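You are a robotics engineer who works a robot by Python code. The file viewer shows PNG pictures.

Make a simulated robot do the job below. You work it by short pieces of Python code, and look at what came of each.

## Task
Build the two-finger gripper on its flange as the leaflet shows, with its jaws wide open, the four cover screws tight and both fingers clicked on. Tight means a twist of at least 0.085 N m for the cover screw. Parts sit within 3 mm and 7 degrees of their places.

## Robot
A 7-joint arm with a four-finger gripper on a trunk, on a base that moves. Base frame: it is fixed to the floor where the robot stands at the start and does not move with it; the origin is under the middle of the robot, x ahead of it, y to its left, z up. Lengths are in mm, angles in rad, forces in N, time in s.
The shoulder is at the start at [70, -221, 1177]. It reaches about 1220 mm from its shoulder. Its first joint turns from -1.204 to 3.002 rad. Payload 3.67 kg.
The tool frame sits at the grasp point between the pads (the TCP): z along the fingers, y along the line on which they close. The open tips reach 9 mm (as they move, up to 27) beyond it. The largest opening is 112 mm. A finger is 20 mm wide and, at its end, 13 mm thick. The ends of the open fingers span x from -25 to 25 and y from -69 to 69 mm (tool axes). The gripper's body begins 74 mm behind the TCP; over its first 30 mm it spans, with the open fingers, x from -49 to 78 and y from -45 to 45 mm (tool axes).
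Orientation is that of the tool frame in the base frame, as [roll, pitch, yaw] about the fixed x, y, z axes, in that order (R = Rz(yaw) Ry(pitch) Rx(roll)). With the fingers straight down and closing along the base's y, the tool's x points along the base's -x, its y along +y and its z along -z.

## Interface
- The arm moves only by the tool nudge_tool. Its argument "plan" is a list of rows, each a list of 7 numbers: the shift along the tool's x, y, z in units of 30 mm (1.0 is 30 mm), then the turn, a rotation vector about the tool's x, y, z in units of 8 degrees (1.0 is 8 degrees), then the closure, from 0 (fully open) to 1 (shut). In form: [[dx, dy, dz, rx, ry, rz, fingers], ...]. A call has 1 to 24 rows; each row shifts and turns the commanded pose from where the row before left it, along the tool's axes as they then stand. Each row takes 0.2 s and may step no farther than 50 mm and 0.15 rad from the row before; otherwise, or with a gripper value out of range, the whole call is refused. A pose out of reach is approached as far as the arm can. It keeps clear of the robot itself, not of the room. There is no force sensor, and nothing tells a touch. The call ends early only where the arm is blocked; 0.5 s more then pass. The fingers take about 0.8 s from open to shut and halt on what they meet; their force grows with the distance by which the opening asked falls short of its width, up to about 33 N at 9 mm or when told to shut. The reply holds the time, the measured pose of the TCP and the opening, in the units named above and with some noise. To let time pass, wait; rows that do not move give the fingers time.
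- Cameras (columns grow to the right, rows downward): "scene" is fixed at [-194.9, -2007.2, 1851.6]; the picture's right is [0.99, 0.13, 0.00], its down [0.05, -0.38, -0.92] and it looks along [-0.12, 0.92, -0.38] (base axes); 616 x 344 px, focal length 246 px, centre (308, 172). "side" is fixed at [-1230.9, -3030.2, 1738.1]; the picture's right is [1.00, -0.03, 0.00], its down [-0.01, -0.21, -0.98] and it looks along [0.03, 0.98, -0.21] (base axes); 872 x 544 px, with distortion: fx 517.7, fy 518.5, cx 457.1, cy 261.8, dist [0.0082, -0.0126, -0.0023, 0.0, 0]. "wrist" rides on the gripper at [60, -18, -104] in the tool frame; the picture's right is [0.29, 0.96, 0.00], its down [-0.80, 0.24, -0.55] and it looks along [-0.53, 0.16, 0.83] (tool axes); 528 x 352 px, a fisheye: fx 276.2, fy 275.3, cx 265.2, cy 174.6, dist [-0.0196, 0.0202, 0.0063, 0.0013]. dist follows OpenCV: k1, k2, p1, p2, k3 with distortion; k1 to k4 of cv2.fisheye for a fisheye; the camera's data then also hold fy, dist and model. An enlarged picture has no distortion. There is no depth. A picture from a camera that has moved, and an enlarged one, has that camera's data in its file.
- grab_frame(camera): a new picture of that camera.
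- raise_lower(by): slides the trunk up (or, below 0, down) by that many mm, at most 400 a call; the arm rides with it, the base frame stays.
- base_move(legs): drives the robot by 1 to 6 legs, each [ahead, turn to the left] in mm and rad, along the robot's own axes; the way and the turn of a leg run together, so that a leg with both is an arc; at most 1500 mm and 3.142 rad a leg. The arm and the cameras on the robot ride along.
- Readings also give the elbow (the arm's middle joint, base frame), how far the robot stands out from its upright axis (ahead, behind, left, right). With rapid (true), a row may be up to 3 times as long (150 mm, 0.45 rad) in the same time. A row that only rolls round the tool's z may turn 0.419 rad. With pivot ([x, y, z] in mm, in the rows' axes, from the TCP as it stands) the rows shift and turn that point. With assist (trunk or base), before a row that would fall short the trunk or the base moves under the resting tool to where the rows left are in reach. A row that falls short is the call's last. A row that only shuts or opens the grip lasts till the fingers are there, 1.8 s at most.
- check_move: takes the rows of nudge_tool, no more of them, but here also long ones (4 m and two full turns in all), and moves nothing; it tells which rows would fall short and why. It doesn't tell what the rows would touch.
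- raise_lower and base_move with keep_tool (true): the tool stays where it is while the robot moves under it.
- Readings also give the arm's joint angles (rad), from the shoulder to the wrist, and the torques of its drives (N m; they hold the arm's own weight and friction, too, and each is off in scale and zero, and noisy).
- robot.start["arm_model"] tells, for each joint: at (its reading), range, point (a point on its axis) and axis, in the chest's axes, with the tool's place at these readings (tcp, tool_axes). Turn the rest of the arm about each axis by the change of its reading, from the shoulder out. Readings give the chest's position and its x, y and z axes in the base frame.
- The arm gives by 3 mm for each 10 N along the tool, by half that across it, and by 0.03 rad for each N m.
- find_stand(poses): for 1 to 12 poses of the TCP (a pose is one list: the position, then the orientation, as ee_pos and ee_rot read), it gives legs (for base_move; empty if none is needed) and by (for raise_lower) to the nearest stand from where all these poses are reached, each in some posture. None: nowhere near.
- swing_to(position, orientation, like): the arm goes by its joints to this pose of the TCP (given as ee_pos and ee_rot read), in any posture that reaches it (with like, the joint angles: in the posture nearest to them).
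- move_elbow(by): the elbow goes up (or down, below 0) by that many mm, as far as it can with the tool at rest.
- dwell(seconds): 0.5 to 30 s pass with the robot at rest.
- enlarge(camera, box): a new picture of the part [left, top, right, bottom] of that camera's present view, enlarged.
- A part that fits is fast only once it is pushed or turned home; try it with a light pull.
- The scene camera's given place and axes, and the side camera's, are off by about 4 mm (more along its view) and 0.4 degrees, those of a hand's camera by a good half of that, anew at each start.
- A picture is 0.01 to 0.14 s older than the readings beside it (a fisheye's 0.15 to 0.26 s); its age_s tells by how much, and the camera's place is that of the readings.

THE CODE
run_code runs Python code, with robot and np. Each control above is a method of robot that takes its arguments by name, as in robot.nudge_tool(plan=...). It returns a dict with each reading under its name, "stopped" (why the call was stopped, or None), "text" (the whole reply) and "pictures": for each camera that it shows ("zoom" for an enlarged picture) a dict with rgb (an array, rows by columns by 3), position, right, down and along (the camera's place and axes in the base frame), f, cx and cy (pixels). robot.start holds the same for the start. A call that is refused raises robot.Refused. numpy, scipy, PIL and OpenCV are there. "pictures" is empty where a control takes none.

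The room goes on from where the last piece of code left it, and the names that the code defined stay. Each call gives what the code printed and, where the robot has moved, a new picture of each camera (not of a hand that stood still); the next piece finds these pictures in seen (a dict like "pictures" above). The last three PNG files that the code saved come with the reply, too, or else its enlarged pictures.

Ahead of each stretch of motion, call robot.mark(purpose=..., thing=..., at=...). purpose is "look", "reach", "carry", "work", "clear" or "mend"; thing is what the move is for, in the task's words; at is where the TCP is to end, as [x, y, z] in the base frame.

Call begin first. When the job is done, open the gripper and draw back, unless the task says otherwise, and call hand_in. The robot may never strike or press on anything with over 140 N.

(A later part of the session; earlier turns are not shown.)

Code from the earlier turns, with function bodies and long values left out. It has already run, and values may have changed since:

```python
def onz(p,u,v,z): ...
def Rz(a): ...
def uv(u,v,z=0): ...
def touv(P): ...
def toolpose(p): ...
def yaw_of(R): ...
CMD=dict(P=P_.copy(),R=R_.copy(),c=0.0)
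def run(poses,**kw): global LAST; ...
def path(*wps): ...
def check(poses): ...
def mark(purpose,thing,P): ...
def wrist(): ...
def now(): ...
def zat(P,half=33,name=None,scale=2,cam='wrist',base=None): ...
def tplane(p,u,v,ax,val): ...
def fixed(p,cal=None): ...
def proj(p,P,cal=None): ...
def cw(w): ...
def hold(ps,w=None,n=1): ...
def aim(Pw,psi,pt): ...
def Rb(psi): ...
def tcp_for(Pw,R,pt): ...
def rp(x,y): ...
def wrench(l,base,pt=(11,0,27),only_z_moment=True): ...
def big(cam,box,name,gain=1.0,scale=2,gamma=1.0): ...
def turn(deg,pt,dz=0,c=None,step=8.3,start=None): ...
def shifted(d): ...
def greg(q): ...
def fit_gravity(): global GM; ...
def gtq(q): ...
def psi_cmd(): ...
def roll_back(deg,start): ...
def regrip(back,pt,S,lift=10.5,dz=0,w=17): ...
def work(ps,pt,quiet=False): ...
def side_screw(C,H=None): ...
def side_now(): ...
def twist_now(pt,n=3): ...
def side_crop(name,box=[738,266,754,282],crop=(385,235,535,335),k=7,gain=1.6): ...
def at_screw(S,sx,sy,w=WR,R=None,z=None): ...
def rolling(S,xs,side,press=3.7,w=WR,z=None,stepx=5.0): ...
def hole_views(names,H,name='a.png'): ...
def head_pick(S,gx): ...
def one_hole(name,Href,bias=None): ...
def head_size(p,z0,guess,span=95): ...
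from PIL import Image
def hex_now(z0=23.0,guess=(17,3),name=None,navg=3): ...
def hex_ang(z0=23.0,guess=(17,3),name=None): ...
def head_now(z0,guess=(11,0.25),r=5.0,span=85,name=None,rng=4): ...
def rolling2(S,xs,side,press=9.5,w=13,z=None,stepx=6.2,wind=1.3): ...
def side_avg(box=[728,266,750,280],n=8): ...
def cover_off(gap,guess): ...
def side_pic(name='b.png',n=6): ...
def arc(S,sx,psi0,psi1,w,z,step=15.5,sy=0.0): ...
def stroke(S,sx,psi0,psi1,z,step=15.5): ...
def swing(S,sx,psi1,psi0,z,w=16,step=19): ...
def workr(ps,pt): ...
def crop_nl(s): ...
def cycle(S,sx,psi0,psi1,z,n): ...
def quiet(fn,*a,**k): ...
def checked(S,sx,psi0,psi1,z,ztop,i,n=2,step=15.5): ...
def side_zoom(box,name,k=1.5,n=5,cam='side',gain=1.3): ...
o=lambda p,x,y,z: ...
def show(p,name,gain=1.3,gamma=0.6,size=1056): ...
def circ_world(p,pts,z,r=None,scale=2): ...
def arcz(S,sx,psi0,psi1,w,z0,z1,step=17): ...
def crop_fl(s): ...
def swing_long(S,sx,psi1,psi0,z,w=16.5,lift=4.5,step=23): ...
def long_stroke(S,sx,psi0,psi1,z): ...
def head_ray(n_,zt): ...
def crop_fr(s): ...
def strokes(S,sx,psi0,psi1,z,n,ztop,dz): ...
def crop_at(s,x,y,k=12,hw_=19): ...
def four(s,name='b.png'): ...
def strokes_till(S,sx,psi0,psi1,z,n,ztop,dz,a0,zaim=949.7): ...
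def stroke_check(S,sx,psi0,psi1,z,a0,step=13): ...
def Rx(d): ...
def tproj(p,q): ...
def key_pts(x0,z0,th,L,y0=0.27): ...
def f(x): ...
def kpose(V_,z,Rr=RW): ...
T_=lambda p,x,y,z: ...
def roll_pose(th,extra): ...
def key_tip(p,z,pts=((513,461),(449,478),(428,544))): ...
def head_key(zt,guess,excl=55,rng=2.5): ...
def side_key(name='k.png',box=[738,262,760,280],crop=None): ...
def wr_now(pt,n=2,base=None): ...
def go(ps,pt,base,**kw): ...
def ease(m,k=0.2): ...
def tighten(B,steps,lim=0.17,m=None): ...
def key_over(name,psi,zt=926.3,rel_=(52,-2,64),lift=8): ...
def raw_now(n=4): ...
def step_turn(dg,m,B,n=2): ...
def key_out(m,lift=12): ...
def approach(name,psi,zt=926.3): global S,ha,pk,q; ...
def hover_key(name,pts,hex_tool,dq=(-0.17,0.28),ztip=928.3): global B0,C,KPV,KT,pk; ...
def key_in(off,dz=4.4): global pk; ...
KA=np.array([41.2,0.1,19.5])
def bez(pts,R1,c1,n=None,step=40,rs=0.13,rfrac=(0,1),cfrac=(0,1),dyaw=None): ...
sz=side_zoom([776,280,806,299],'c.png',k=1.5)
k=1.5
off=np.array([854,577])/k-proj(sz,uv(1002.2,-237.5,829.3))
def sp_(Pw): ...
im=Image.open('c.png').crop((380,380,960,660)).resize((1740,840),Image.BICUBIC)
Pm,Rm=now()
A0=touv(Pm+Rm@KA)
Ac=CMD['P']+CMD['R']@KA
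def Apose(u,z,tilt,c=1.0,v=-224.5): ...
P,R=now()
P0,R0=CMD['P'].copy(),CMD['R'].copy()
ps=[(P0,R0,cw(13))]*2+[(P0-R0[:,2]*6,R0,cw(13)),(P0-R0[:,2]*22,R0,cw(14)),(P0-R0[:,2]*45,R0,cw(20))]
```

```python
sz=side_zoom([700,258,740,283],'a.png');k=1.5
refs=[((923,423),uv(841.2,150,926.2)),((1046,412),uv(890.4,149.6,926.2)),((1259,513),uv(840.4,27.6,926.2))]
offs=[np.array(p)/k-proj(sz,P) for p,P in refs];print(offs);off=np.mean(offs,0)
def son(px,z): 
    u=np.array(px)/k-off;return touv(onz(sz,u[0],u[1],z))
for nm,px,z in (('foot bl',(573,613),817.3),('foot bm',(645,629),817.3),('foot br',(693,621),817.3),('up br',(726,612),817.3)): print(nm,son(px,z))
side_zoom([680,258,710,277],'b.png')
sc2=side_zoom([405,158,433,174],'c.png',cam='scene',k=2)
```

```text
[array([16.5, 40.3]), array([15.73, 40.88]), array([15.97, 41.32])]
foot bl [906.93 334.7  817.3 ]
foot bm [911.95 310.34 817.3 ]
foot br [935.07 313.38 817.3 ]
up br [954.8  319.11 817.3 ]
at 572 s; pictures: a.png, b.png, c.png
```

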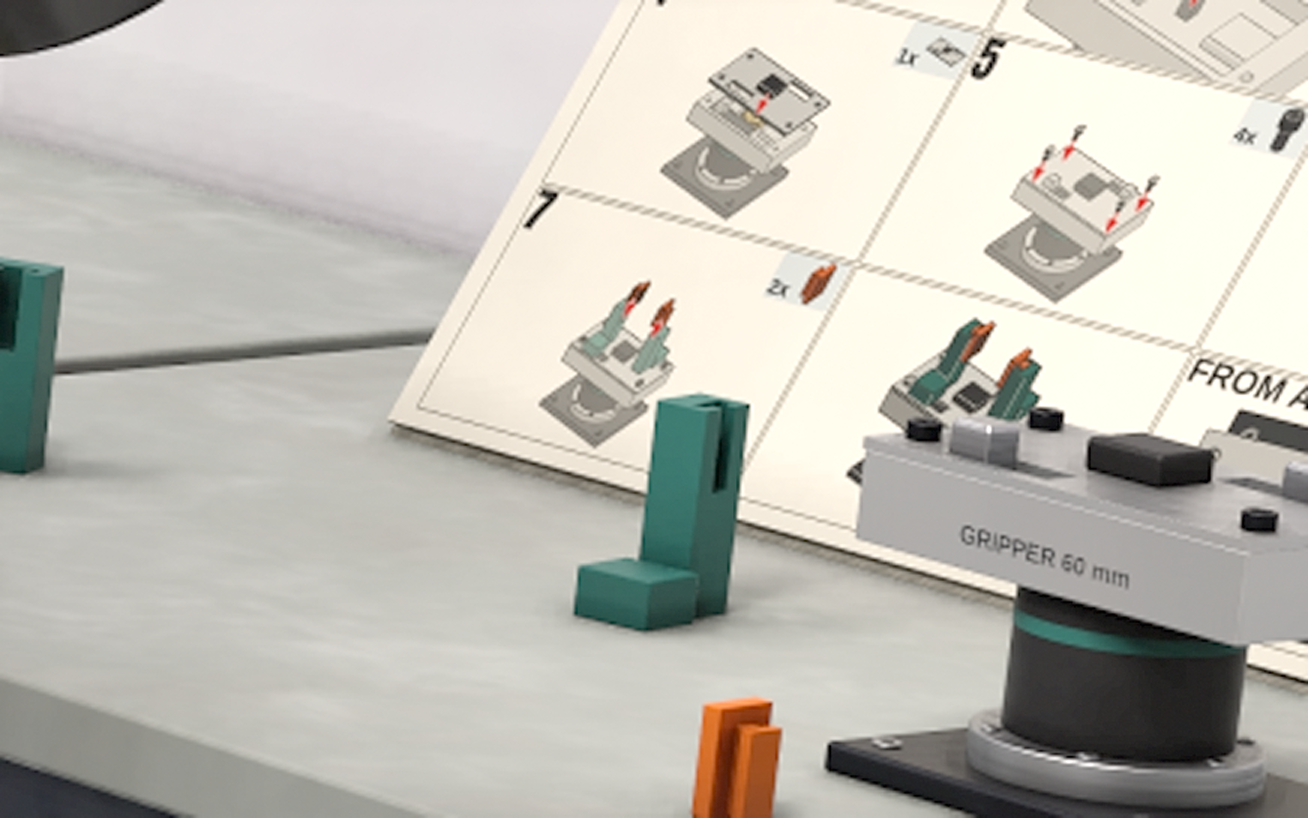

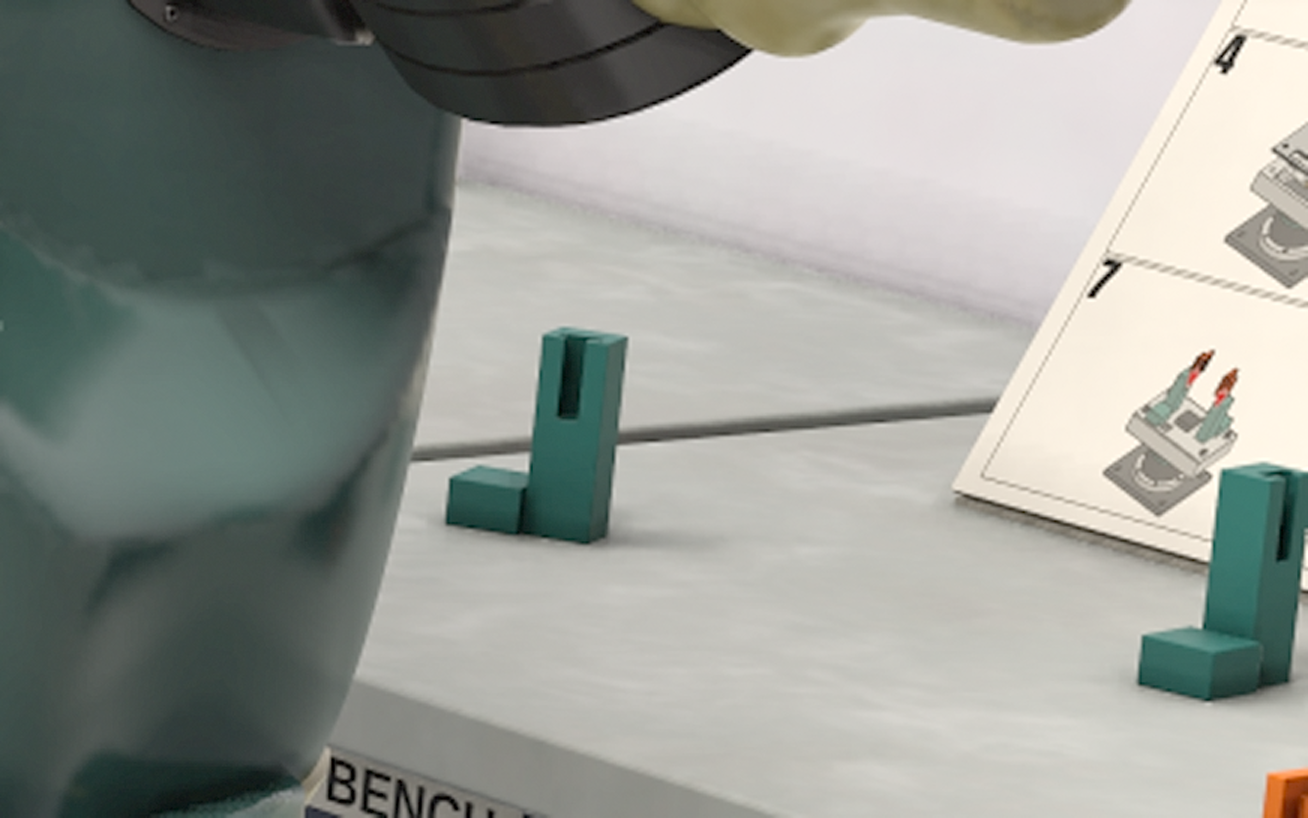

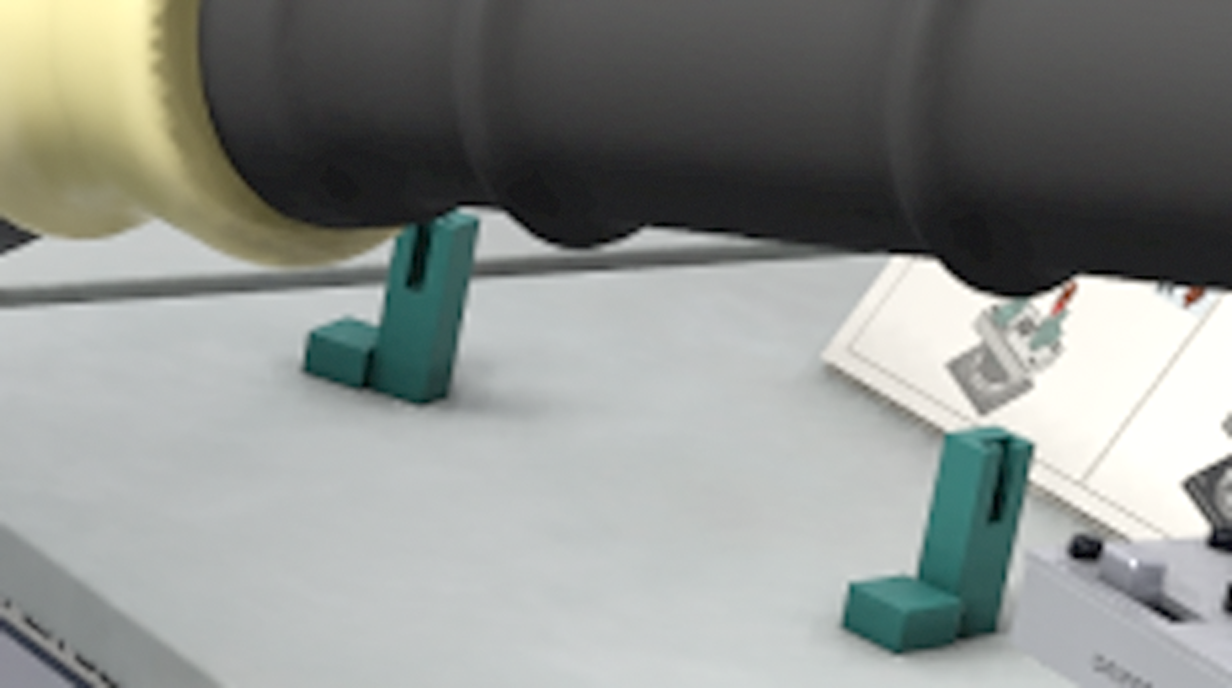

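```python
o2=np.array([1085,540])/2-proj(sc2,uv(841.2,150,926.2));print(o2)
def con(px,z):
    u=np.array(px)/2-o2;return touv(onz(sc2,u[0],u[1],z))
for nm,px in (('f2 foot bl',(843,628)),('f2 foot bm',(897,652)),('f2 foot br',(957,640)),('f2 up br',(994,631)),('f1 foot bl',(305,371)),('f1 foot br',(361,388)),('f1 up bm',(424,403)),('f1 up br',(446,397))): print(nm,con(px,817.3))
pics={k:v for k,v in globals().items() if isinstance(v,dict) and 'rgb' in v and 'position' in v}
for k_,v in pics.items():
    try:
        for nm,T in (('f2',uv(930,320,850)),('f1',uv(890,570,850))):
            u=proj(v,T);H,W=v['rgb'].shape[:2]
            if 0<u[0]<W and 0<u[1]<H and (T-v['position'])@np.array(v['along'])>0 and touv(v['position'])[0]>0: print(nm,k_,touv(v['position']).round(0),v['rgb'].shape,np.round(u),round(v['f']))
    except Exception as e: print(k_,e)
Image.new('RGB',(8,8)).save('a.png')
```

```text
[-19.58  11.16]
f2 foot bl [902.83 328.87 817.3 ]
f2 foot bm [907.82 306.92 817.3 ]
f2 foot br [934.18 312.61 817.3 ]
f2 up br [951.42 317.39 817.3 ]
f1 foot bl [859.09 582.96 817.3 ]
f1 foot br [869.53 563.5  817.3 ]
f1 up bm [883.5  545.63 817.3 ]
f1 up br [894.82 549.69 817.3 ]
f2 W0 [ 443.  186. 1313.] (528, 528, 3) [442. 350.] 826
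f1 W1a [ 620.  581. 1314.] (528, 528, 3) [352. 262.] 1519
f2 W1b [ 620.  581. 1314.] (528, 528, 3) [452. 451.] 460
f2 p0 [ 443.  186. 1313.] (352, 528, 3) [325. 234.] 276
f1 p0 [ 443.  186. 1313.] (352, 528, 3) [419. 216.] 276
f2 pw [ 915.   22. 1091.] (352, 528, 3) [ 80. 185.] 276
f1 pw [ 915.   22. 1091.] (352, 528, 3) [ 54. 262.] 276
f2 W7 [ 822.   76. 1093.] (528, 528, 3) [480. 415.] 365
f2 W37b [ 890.    8. 1053.] (528, 528, 3) [ 16. 352.] 353
at 572 s; pictures: a.png
```

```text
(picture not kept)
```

```python
Rf=Rb(12);Ph=tcp_for(uv(938,323,881),Rf,(14,0,48))-uv(-1.5,2.5,0)
mark('reach','first finger',Ph)
ps=bez([uv(925,-160,1040),uv(900,40,1030),uv(930,300,1060),Ph],Rf,cw(38),n=17,rfrac=(0.04,0.95),dyaw=283,cfrac=(0,0.5))
ps=hold(ps,n=2)
for P,R,c in ps: print(touv(P),round(yaw_of(R)-18),round(c,2))
check(ps);Image.new('RGB',(8,8)).save('a.png')
```

```text
[ 940.83 -181.33  913.2 ] 89 0.81
[ 935.44 -164.08  946.44] 112 0.79
[ 930.25 -137.24  972.66] 139 0.77
[ 925.96 -104.62  991.55] -194 0.75
[ 922.71  -69.18 1004.81] -168 0.73
[ 920.38  -32.41 1014.05] -141 0.71
[ 918.85    5.04 1020.3 ] -114 0.69
[ 918.     42.84 1024.16] -87 0.67
[ 917.74   80.8  1025.92] -60 0.66
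[ 917.98  118.8  1025.65] -34 0.66
[ 918.66  156.71 1023.21] -7 0.66
[ 919.69  194.36 1018.19] 20 0.66
[ 920.95  231.39 1009.77] 47 0.66
[922.25 266.92 996.47] 73 0.66
[923.12 298.64 975.78] 100 0.66
[922.75 321.03 945.43] 119 0.66
[921.85 326.72 927.36] 119 0.66
[921.85 326.72 927.36] 119 0.66
[921.85 326.72 927.36] 119 0.66
would fall short: row 15, 16, 17, 18, 19 (row 15: joint 7 at its end (1 is at the shoulder); short by 25.0 mm and 0.297 rad; another posture of the arm reaches the last pose; with assist the robot looks for a place from which the rows are in reach)
at 572 s; pictures: scene, wrist, side, a.png
```

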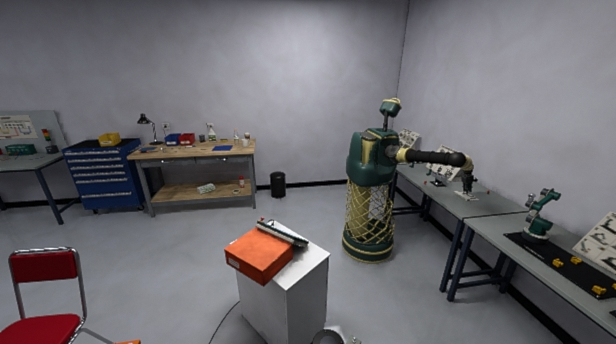

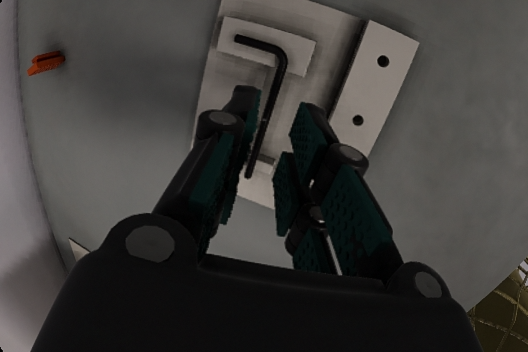

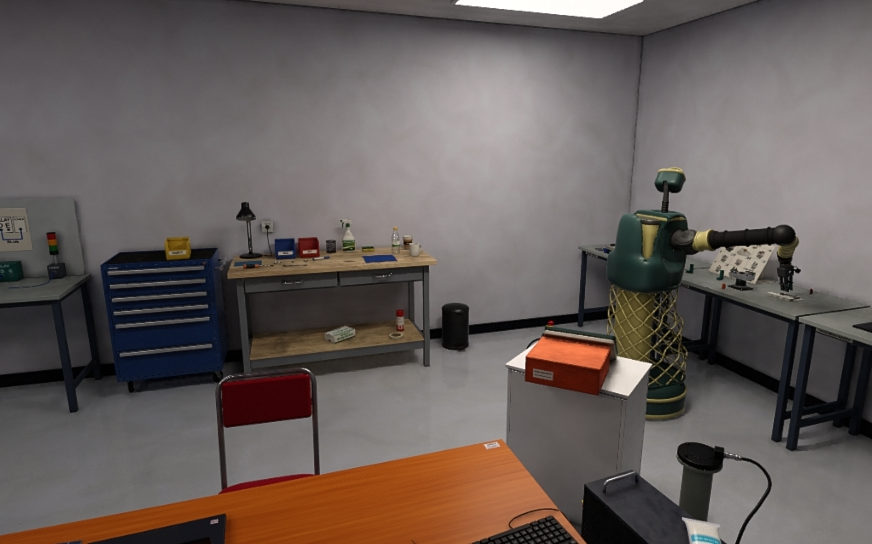

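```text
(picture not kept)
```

```python
import types
used={}
for n_,f_ in list(globals().items()):
    if isinstance(f_,types.FunctionType) and f_.__globals__ is globals():
        def names(co):
            s=set(i.argval for i in __import__('dis').get_instructions(co) if i.opname=='LOAD_GLOBAL')
            for c_ in co.co_consts:
                if isinstance(c_,types.CodeType): s|=names(c_)
            return s
        for g in names(f_.__code__):
            if g in globals() and not isinstance(globals()[g],(types.FunctionType,types.ModuleType,type)): used.setdefault(g,[]).append(n_)
print({g:v[:4] for g,v in used.items()})
Image.new('RGB',(8,8)).save('a.png')
```

```text
{'robot': ['zoom', 'status', 'run', 'check'], 'C0': ['T3'], 'S0': ['T3'], 'W0': ['T3', 't2'], 'q0': ['fk', 'jac', 'greg'], 'AM': ['fk'], 'AP': ['fk'], 'AX': ['fk', 'jac', 'greg'], 'R0': ['Rd'], 'RG': ['ik'], 'Z': ['uv', 'rect', 'greg', 'fn'], 'U': ['uv', 'touv', 'rect', 'track'], 'V': ['uv', 'touv', 'rect', 'track'], 'W1b': ['t2'], 'Mc': ['toolpose', 'fixed', 'calibrate'], 'mc': ['toolpose', 'fixed', 'calibrate'], 'CMD': ['status', 'run', 'path', 'check'], 'LOG': ['status', 'fit_gravity', 'work', 'workr'], 'CAL': ['fixed', 'calibrate'], 'FOBS': ['calibrate'], 'OBS': ['calibrate'], 'HOUS': ['hw', 'locate', 'fit_housing', 'cover_off'], 'HOLES': ['locate', 'hole_now', 'hole_obs', 'hole_views'], 'TH': ['Rb', 'psi_cmd'], 'FLIP': ['pnp', 'relyaw'], 'PITCH': ['tooth'], 'H5': ['lastH'], 'HEAD': ['wrench'], 'SIG': ['wrench', 'fit_gravity'], 'GM': ['fit_gravity', 'gtq'], 'ZS': ['head_pick'], 'pk': ['f', 'approach', 'hover_key', 'key_in'], 'Pn': ['f'], 'Rn_': ['f'], 'R': ['T_'], 'P': ['T_'], 'OFF': ['kpose', 'key_over'], 'KP_': ['kpose'], 'gap': ['roll_pose'], 'yv': ['roll_pose'], 'P0': ['roll_pose'], 'L':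 ['roll_pose'], 'KT': ['head_key', 'tighten', 'raw_now', 'step_turn'], 'KPV': ['tighten', 'step_turn', 'key_out'], 'B0': ['key_out', 'key_in'], 'S': ['approach'], 'q': ['approach', 'hover_key'], 'KA': ['Apose'], 'Ac': ['Apose'], 'A0': ['Apose'], 'off': ['sp_', 'son'], 'sz': ['sp_', 'son'], 'k': ['sp_', 'son'], 'sc2': ['con'], 'o2': ['con']}
at 572 s; pictures: a.png
```

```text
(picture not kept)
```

```python
def Rd(psi): return Rz(psi)@np.diag([-1.,1.,-1.])
R0=np.diag([-1.,1.,-1.])
print(np.abs(Rb(-271)@Rx(15)-CMD['R']).max())
Rf=Rb(12);Ph=tcp_for(uv(938,323,881),Rf,(14,0,48))-uv(-1.5,2.5,0)
mark('reach','first finger',Ph)
ps=bez([uv(925,-160,1040),uv(900,40,1030),uv(945,300,1060),Ph],Rf,cw(38),n=17,rfrac=(0.04,0.95),dyaw=283,cfrac=(0,0.5))
ps=hold(ps,n=2)
for P,R,c in ps: print(touv(P),round(yaw_of(R)-18),round(c,2))
check(ps);Image.new('RGB',(8,8)).save('a.png')
```

```text
0.0
[ 940.84 -181.35  913.14] 89 0.81
[ 935.53 -164.18  946.3 ] 106 0.79
[ 930.59 -137.46  972.49] 125 0.77
[ 926.78 -104.95  991.41] 145 0.75
[ 924.24  -69.6  1004.71] -196 0.73
[ 922.85  -32.92 1013.99] -177 0.71
[ 922.49    4.42 1020.28] -157 0.69
[ 923.03   42.09 1024.2 ] -138 0.67
[ 924.4    79.89 1026.03] -119 0.66
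[ 926.53  117.71 1025.86] -99 0.66
[ 929.4   155.4  1023.55] -79 0.66
[ 932.97  192.79 1018.7 ] -60 0.66
[ 937.21  229.51 1010.52] -40 0.66
[942.05 264.72 997.54] -20 0.66
[947.21 296.11 977.22] -1 0.66
[951.7  318.08 947.07] 12 0.66
[953.19 323.41 929.  ] 12 0.66
[953.19 323.41 929.  ] 12 0.66
[953.19 323.41 929.  ] 12 0.66
every row is in reach
at 572 s; pictures: scene, wrist, side, a.png
```

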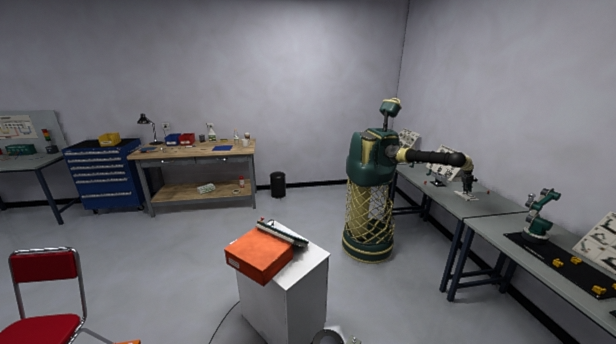

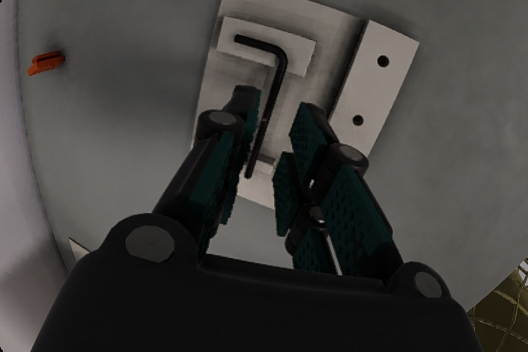

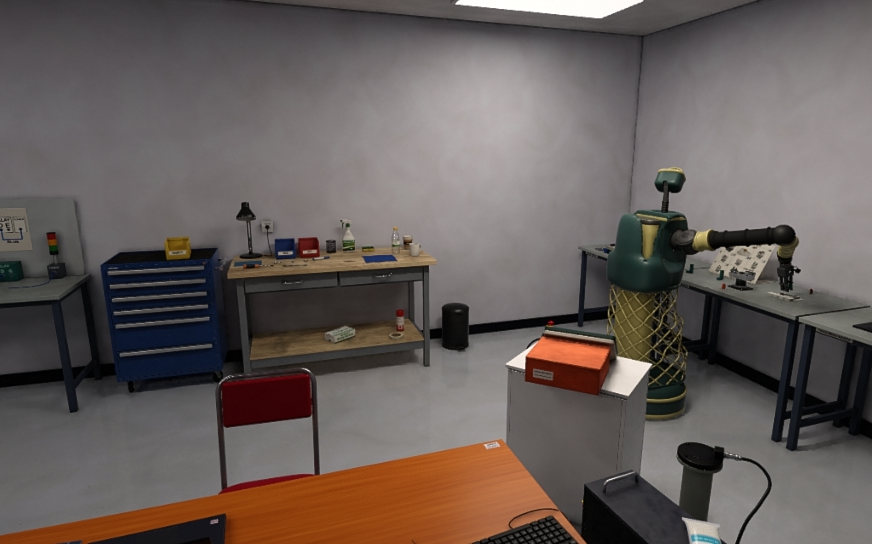

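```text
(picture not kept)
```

```python
quiet(run,ps,rapid=True)
robot.dwell(seconds=0.5)
P,R=now();pw=wrist()
FA=zat(uv(928,321,860),62,base=pw);show(FA,'a.png')
side_zoom([706,258,736,283],'b.png')
```

```text
t 576.6 cam-tcp [955.14 325.7  931.23] yaw 29.69 err [1.95 2.29 2.23] rot err(deg) [-0.1   0.12 -0.31] ee-cam [-1.95 -0.01  0.77] w 38.4 stopped None
at 577 s; pictures: scene, wrist, side, a.png, b.png
```

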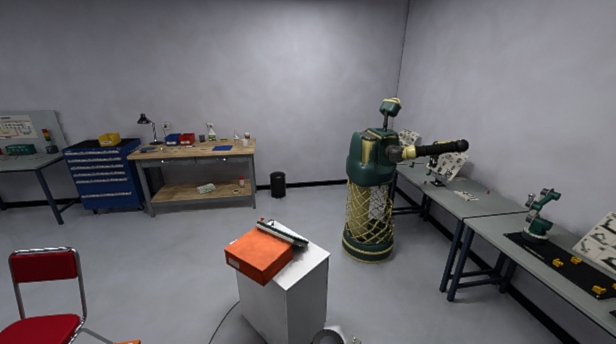

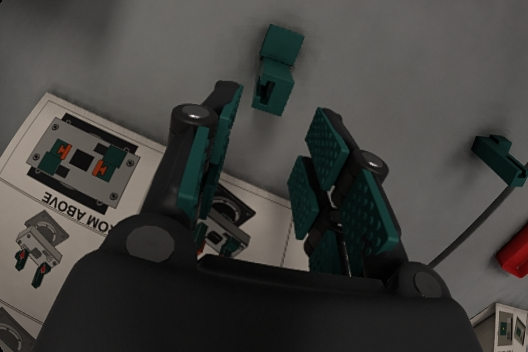

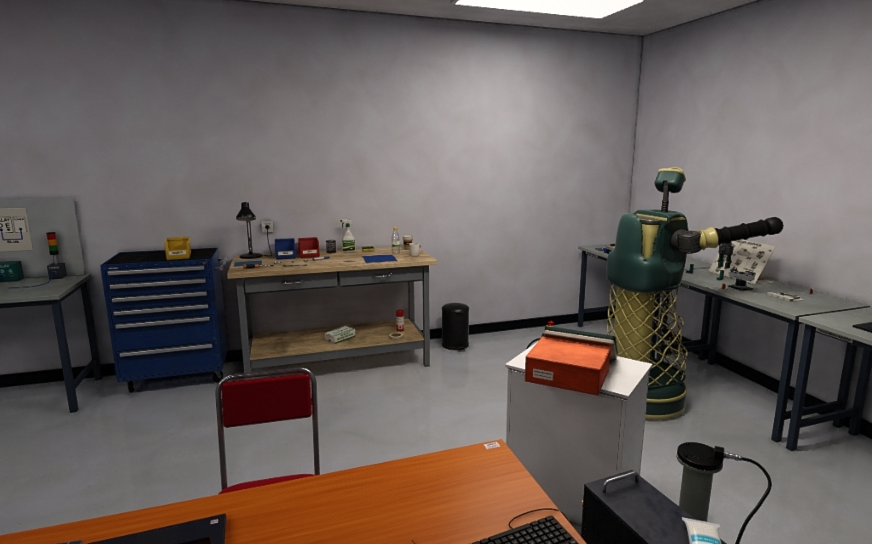

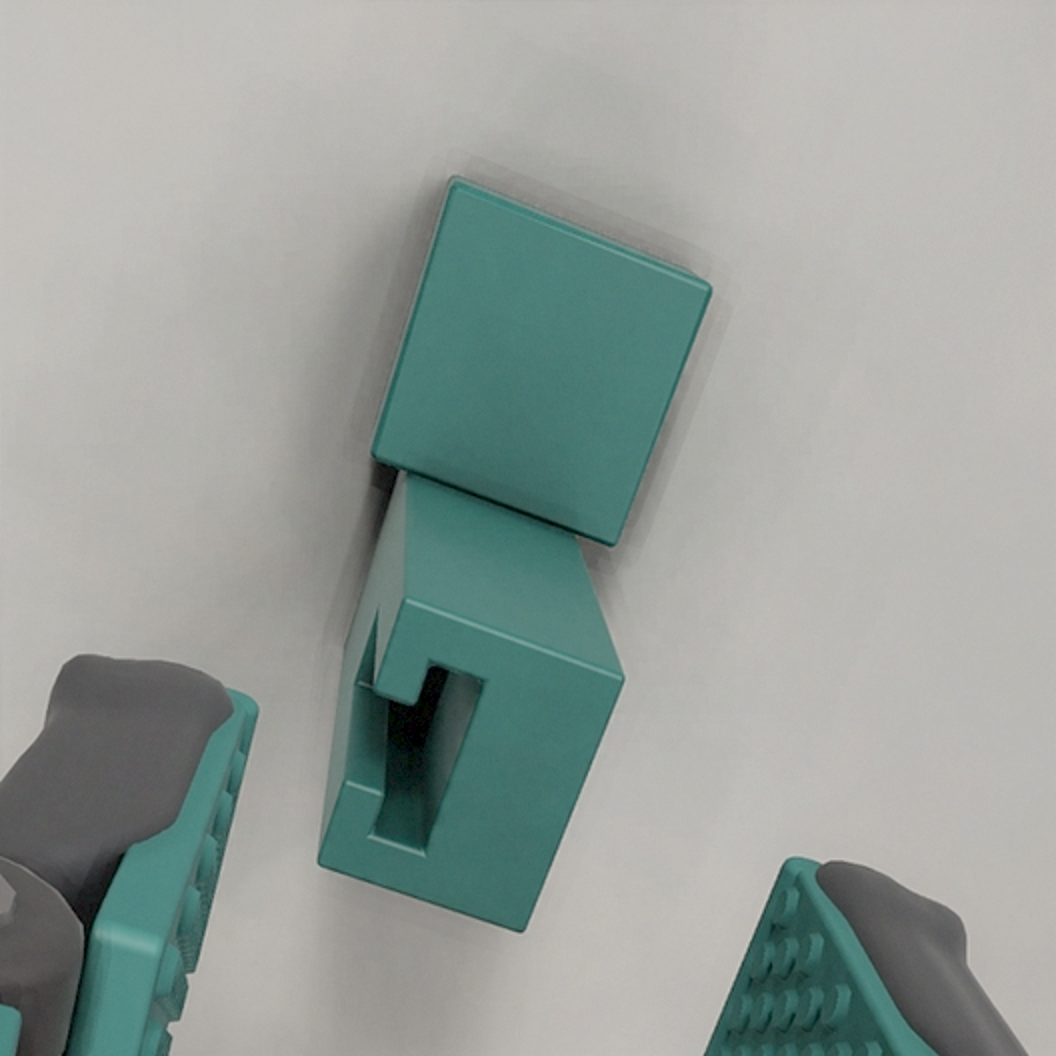

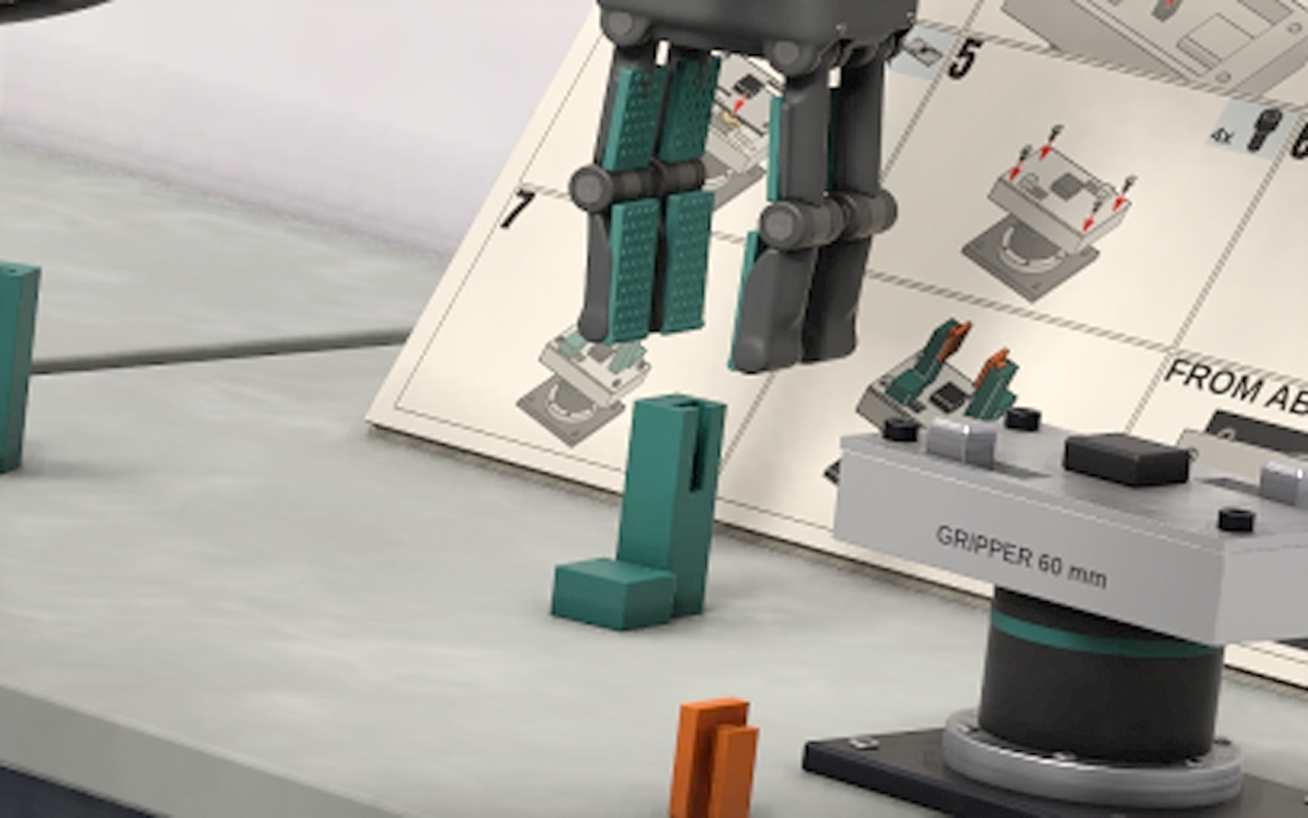

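```python
sz=side_zoom([706,258,736,283],'b.png')
print(sz['rgb'].shape)
Pb=uv(908,308,817.3);pz=(proj(sz,Pb+[0,0,10])-proj(sz,Pb))*1.5/10;print('px/mm up',pz)
print('foot h',(628-578)/-pz[1],'upright h',(613-406)/-pz[1])
Image.open('b.png').crop((520,370,780,650)).resize((1040,1120),Image.BICUBIC).save('b.png')
def W2(p,px,z): return onz(p,px[0]/2,px[1]/2,z)
for zf,zt in ((832.3,881.3),(832.3,879.3)):
    ft=[W2(FA,px,zf) for px in ((451,176),(714,285),(616,548),(370,455))];up=[W2(FA,px,zt) for px in ((406,597),(626,677),(525,935),(317,865))]
    jn=[W2(FA,px,zf) for px in ((408,474),(576,537))];sl=[W2(FA,px,zt) for px in ((430,661),(489,680),(427,856),(369,837),(373,693),(415,706),(347,783),(381,794))]
    c_=np.mean(up,0);ex=(ft[0]+ft[1]-ft[2]-ft[3])+(up[0]+up[1]-up[2]-up[3]);ey=(ft[1]+ft[2]-ft[0]-ft[3])+(up[1]+up[2]-up[0]-up[3])
    ang=np.mean([np.degrees(np.arctan2(-ex[1],-ex[0])),np.degrees(np.arctan2(-ey[0],ey[1]))]);Rq=Rd(ang)
    print('centre',touv(c_),'psi',ang-18,np.degrees(np.arctan2(-ex[1],-ex[0]))-18)
    for nm,L_ in (('foot',ft),('up',up),('jn',jn),('slot',sl)): print(nm,[tuple((Rq.T@(x-c_))[:2].round(1)) for x in L_])
```

```text
(545, 872, 3)
px/mm up [ 0.33 -3.01]
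foot h 16.610735742740303 upright h 68.76844597494485
centre [938.37 320.88 881.3 ] psi 8.880513955041884 9.154226037783626
foot [(np.float64(37.6), np.float64(-13.8)), (np.float64(37.4), np.float64(12.5)), (np.float64(12.8), np.float64(12.7)), (np.float64(12.9), np.float64(-13.5))]
up [(np.float64(11.4), np.float64(-9.2)), (np.float64(11.3), np.float64(9.2)), (np.float64(-11.4), np.float64(9.3)), (np.float64(-11.3), np.float64(-9.4))]
jn [(np.float64(12.5), np.float64(-9.4)), (np.float64(12.5), np.float64(8.5))]
slot [(np.float64(7.4), np.float64(-5.9)), (np.float64(7.6), np.float64(-1.0)), (np.float64(-7.6), np.float64(-0.9)), (np.float64(-7.6), np.float64(-6.0)), (np.float64(3.6), np.float64(-9.4)), (np.float64(3.7), np.float64(-5.9)), (np.float64(-3.9), np.float64(-9.1)), (np.float64(-3.9), np.float64(-6.2))]
centre [938.87 321.22 879.3 ] psi 8.879628005291387 9.152241607100372
foot [(np.float64(38.1), np.float64(-14.1)), (np.float64(38.0), np.float64(12.3)), (np.float64(13.4), np.float64(12.4)), (np.float64(13.5), np.float64(-13.7))]
up [(np.float64(11.5), np.float64(-9.3)), (np.float64(11.5), np.float64(9.4)), (np.float64(-11.5), np.float64(9.5)), (np.float64(-11.4), np.float64(-9.5))]
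jn [(np.float64(13.1), np.float64(-9.6)), (np.float64(13.1), np.float64(8.2))]
slot [(np.float64(7.5), np.float64(-6.0)), (np.float64(7.7), np.float64(-1.0)), (np.float64(-7.7), np.float64(-0.9)), (np.float64(-7.7), np.float64(-6.1)), (np.float64(3.7), np.float64(-9.5)), (np.float64(3.8), np.float64(-5.9)), (np.float64(-4.0), np.float64(-9.2)), (np.float64(-3.9), np.float64(-6.3))]
at 577 s; pictures: b.png
```

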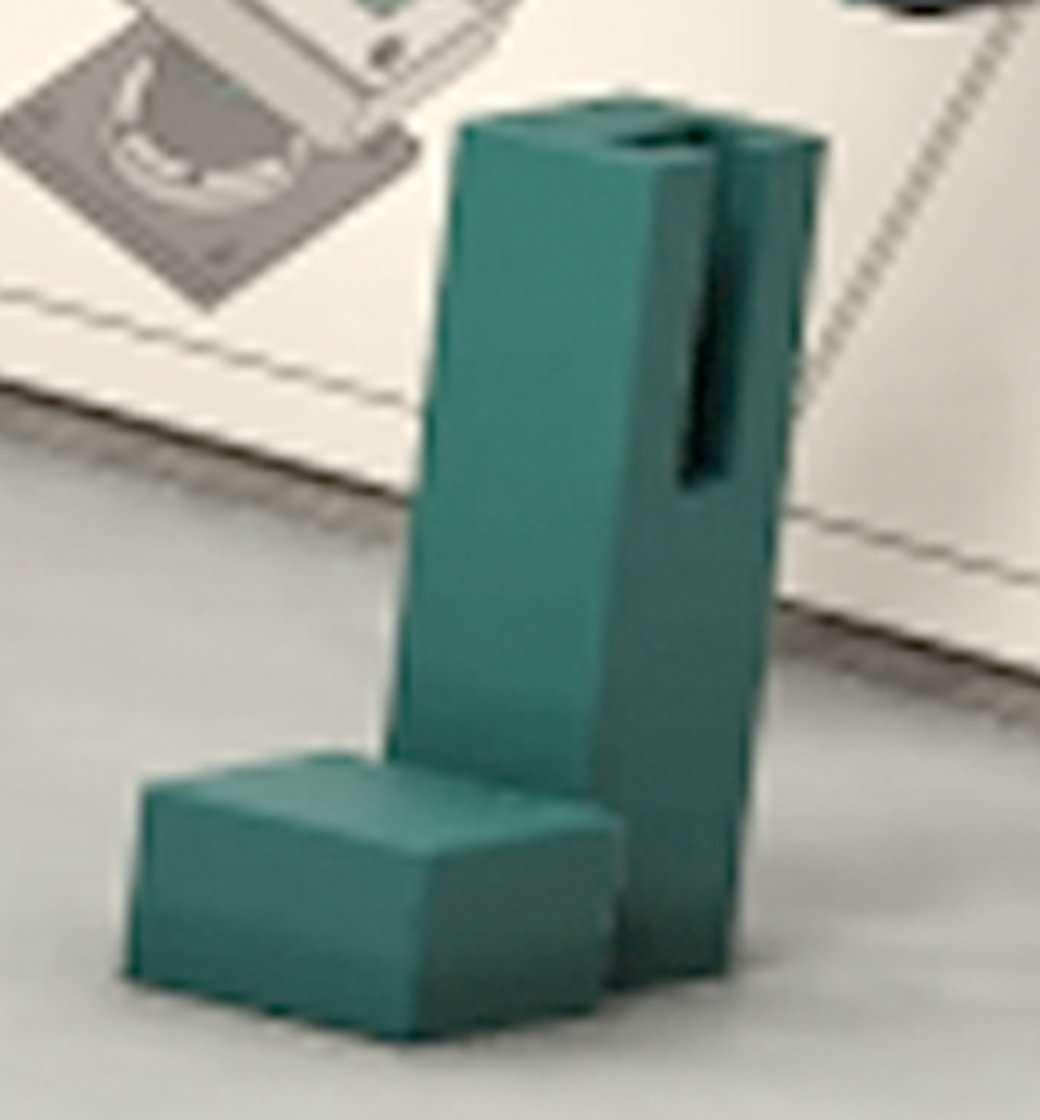

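```python
def fin_fit(p,fpx,upx,zf,zt,jpx=(),spx=()):
    ft=[W2(p,px,zf) for px in fpx];up=[W2(p,px,zt) for px in upx]
    jn=[W2(p,px,zf) for px in jpx];sl=[W2(p,px,zt) for px in spx]
    c_=np.mean(up,0);ex=(ft[0]+ft[1]-ft[2]-ft[3])+(up[0]+up[1]-up[2]-up[3]);ey=(ft[1]+ft[2]-ft[0]-ft[3])+(up[1]+up[2]-up[0]-up[3])
    ang=np.mean([np.degrees(np.arctan2(-ex[1],-ex[0])),np.degrees(np.arctan2(-ey[0],ey[1]))]);Rq=Rd(ang)
    print('centre',touv(c_),'psi %.2f'%(ang-18),'foot centre',(Rq.T@(np.mean(ft,0)-c_)).round(2))
    for nm,L_ in (('foot',ft),('up',up),('jn',jn),('slot',sl)): print(' ',nm,np.array([(Rq.T@(x-c_))[:2] for x in L_]).round(1).tolist())
    return c_,ang
for zf,zt in ((833,886.8),(834,887.8)):
    c2,a2=fin_fit(FA,((451,176),(714,285),(616,548),(370,455)),((406,597),(626,677),(525,935),(317,865)),zf,zt,((408,474),(576,537)),((430,661),(489,680),(427,856),(369,837),(373,693),(415,706),(347,783),(381,794)))
show(zat(uv(1075,175,850),50),'a.png')
```

```text
centre [936.98 319.95 886.8 ] psi 8.88 foot centre [23.74  0.14 53.8 ]
  foot [[36.1, -13.1], [35.9, 13.2], [11.4, 13.3], [11.5, -12.8]]
  up [[11.0, -8.9], [10.9, 8.9], [-11.0, 9.0], [-10.9, -9.0]]
  jn [[11.1, -8.7], [11.1, 9.1]]
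  slot [[7.2, -5.7], [7.3, -0.9], [-7.3, -0.9], [-7.3, -5.8], [3.5, -9.0], [3.6, -5.6], [-3.8, -8.8], [-3.7, -6.0]]
centre [936.73 319.78 887.8 ] psi 8.88 foot centre [23.55  0.17 53.8 ]
  foot [[35.8, -13.0], [35.7, 13.1], [11.3, 13.3], [11.4, -12.7]]
  up [[10.9, -8.8], [10.8, 8.9], [-10.9, 8.9], [-10.8, -9.0]]
  jn [[11.0, -8.6], [11.0, 9.1]]
  slot [[7.1, -5.6], [7.2, -0.9], [-7.3, -0.9], [-7.3, -5.7], [3.5, -9.0], [3.6, -5.6], [-3.7, -8.7], [-3.7, -5.9]]
at 577 s; pictures: a.png
```

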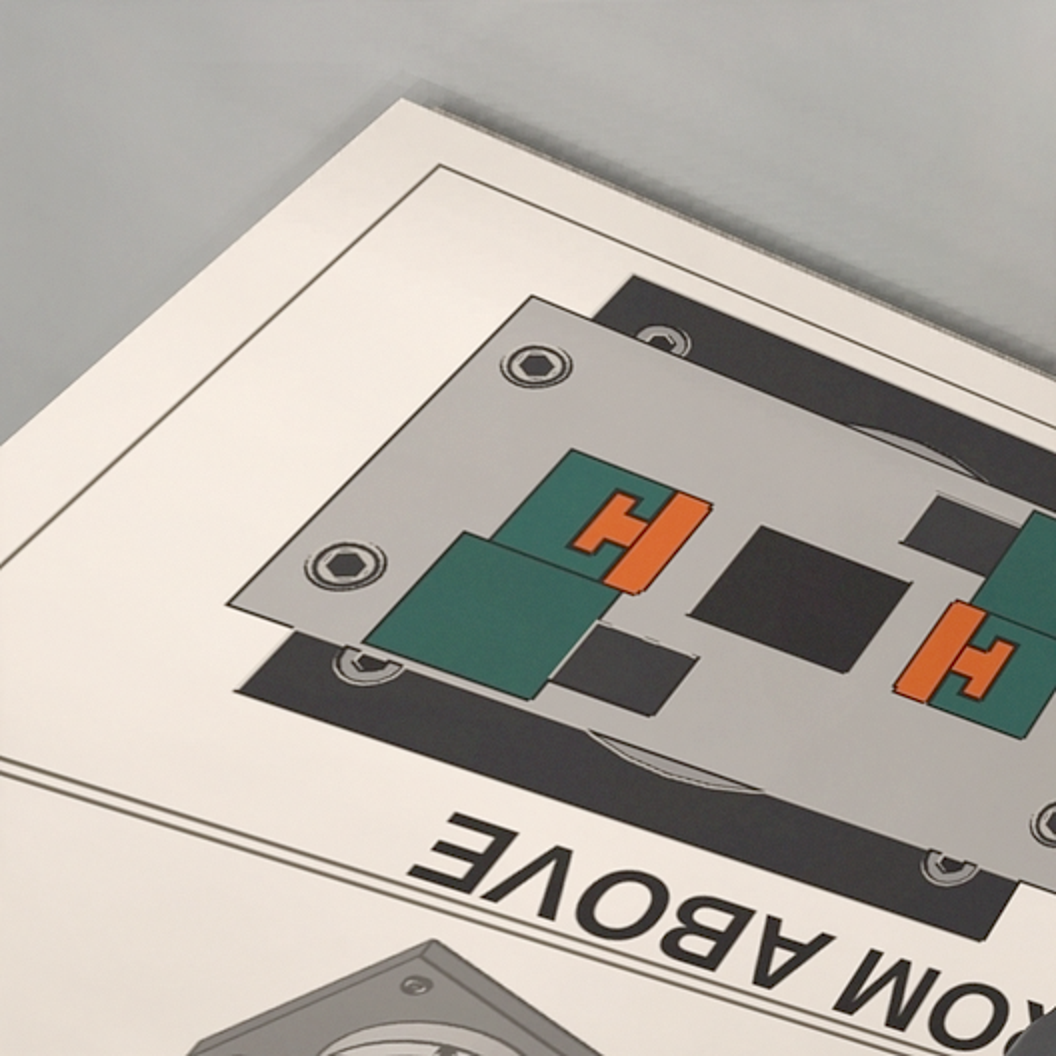

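```python
c2,a2=fin_fit(FA,((451,176),(714,285),(616,548),(370,455)),((406,597),(626,677),(525,935),(317,865)),833,886.8)
Pm,Rm=toolpose(fixed(FA)) if False else now()
print(touv(Pm),touv(fixed(FA)['position']),touv(wrist()['position']))
tg=aim(c2,a2,(0,0.27,-22.5));print(touv(tg['P']))
mark('reach','first finger',tg['P']-[0,0,2.4])
up_=tg['P']+[0,0,55]
ps=path(dict(P=up_,R=tg['R'],c=cw(32),step=12),dict(P=tg['P']+[0,0,8],c=cw(27),step=18),dict(P=tg['P'],c=cw(23.5),step=4,ease=False))
quiet(run,hold(ps,n=2))
P,R=now();FB=zat(P+R@np.array([20,0,20]),62);show(FB,'a.png')
side_zoom([706,258,736,283],'b.png');Image.open('b.png').crop((500,370,800,650)).resize((1200,1120),Image.BICUBIC).save('b.png')
```

```text
centre [936.98 319.95 886.8 ] psi 8.88 foot centre [23.74  0.14 53.8 ]
  foot [[36.1, -13.1], [35.9, 13.2], [11.4, 13.3], [11.5, -12.8]]
  up [[11.0, -8.9], [10.9, 8.9], [-11.0, 9.0], [-10.9, -9.0]]
  jn []
  slot []
[955.06 325.81 931.32] [ 899.54  294.58 1035.7 ] [ 900.2   296.22 1035.5 ]
[935.1  317.24 861.98]
t 579.2 cam-tcp [935.41 320.91 863.39] yaw 26.91 err [0.31 3.67 1.4 ] rot err(deg) [-0.11  0.26 -0.29] ee-cam [-0.86 -1.16 -0.29] w 23.6 stopped None
at 579 s; pictures: scene, wrist, side, a.png, b.png
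```

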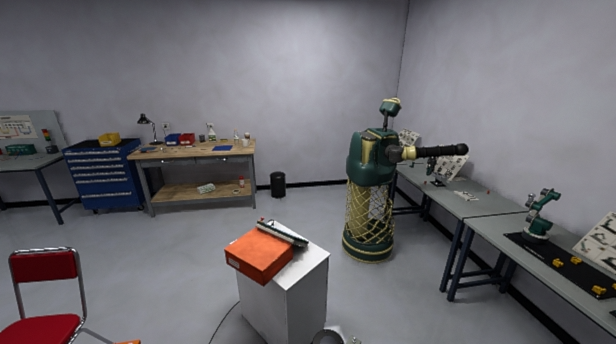

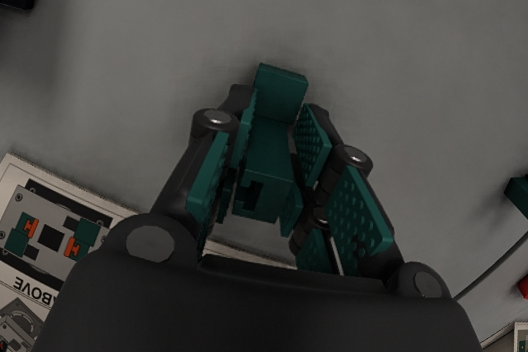

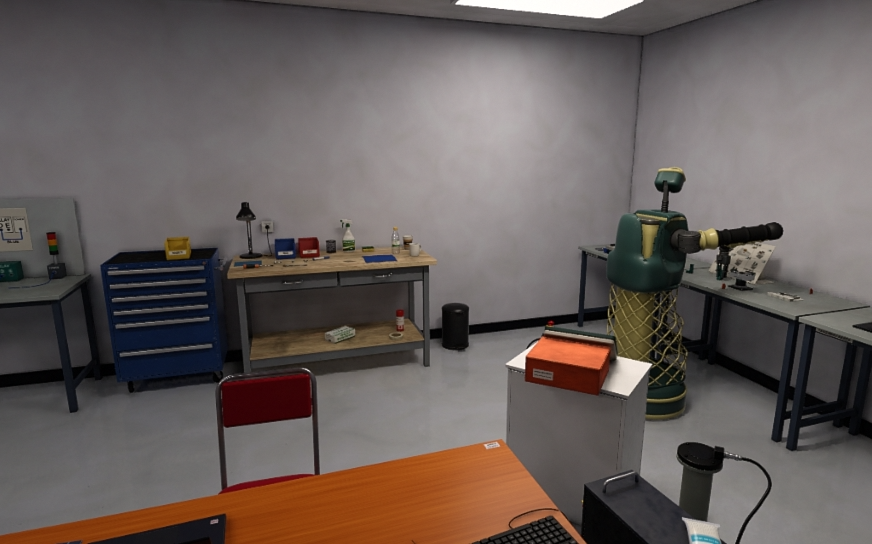

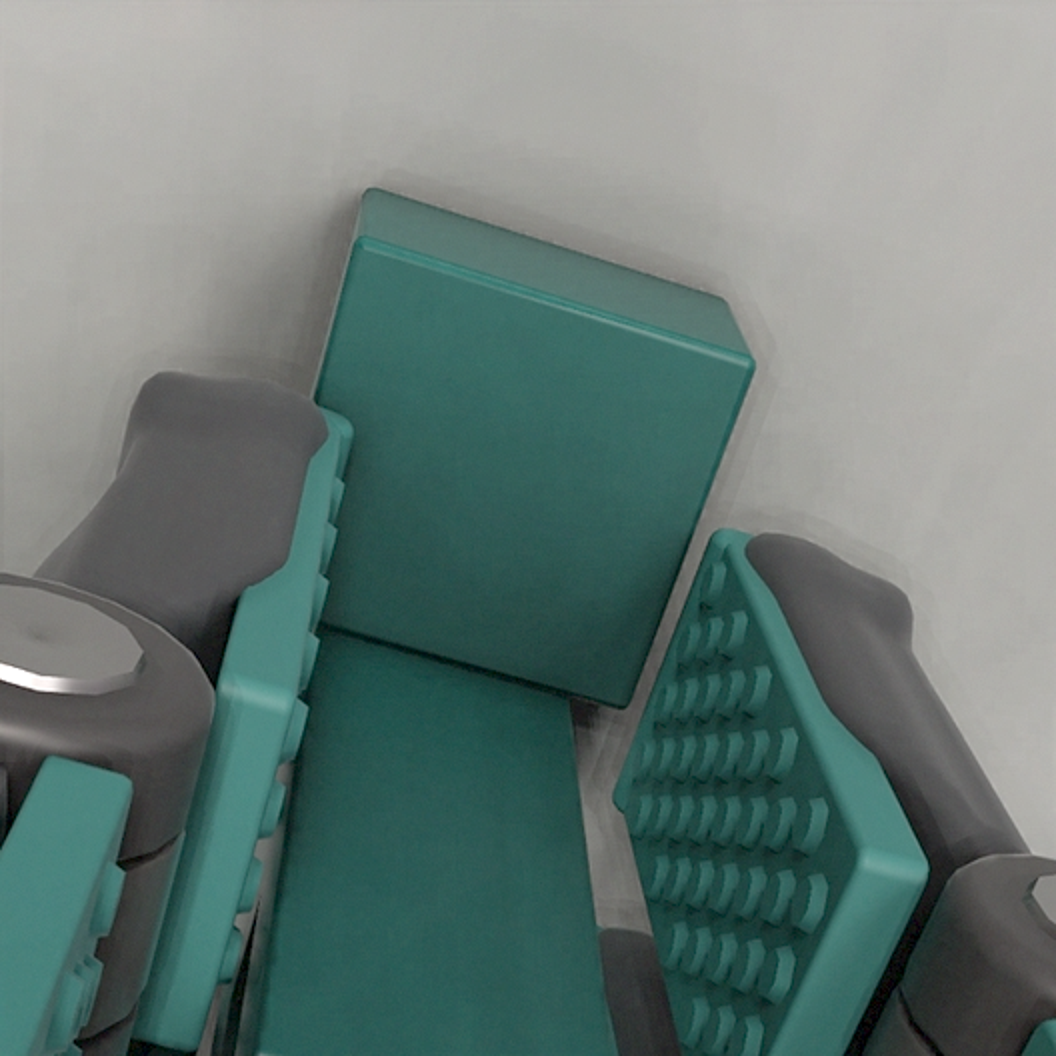

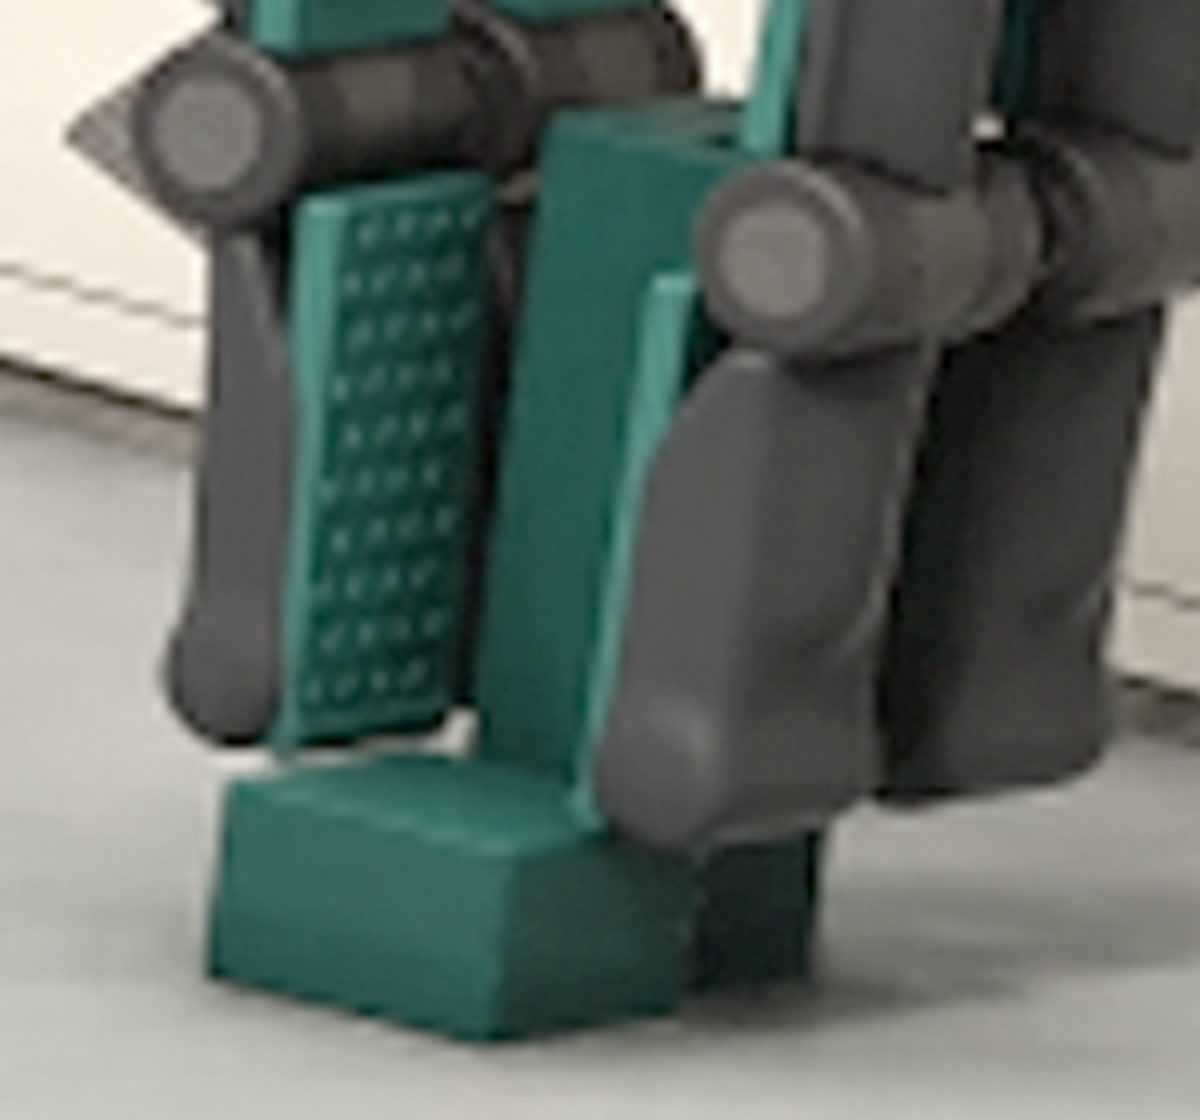

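```python
for z in (29.5,30.4,31.5):
    print(z,[tplane(FB,u/2,v/2,2,z)[:2].round(2).tolist() for u,v in ((358,237),(757,360),(627,710),(569,698))],[tplane(FB,u/2,v/2,2,z+15.7)[:2].round(2).tolist() for u,v in ((367,187),(727,297))])
print([tplane(FB,u/2,v/2,2,28.3)[:2].round(2).tolist() for u,v in ((354,428),(716,530),(613,803))])
Image.new('RGB',(8,8)).save('a.png')
```

```text
29.5 [[34.54, -14.33], [34.49, 11.45], [10.22, 11.47], [9.95, 7.38]] [[34.64, -13.99], [34.73, 11.56]]
30.4 [[34.37, -14.29], [34.31, 11.65], [9.88, 11.68], [9.61, 7.56]] [[34.48, -13.95], [34.57, 11.75]]
31.5 [[34.15, -14.25], [34.09, 11.91], [9.47, 11.94], [9.19, 7.78]] [[34.28, -13.91], [34.38, 11.97]]
[[23.81, -11.6], [24.01, 12.55], [3.87, 12.58]]
at 579 s; pictures: a.png
```

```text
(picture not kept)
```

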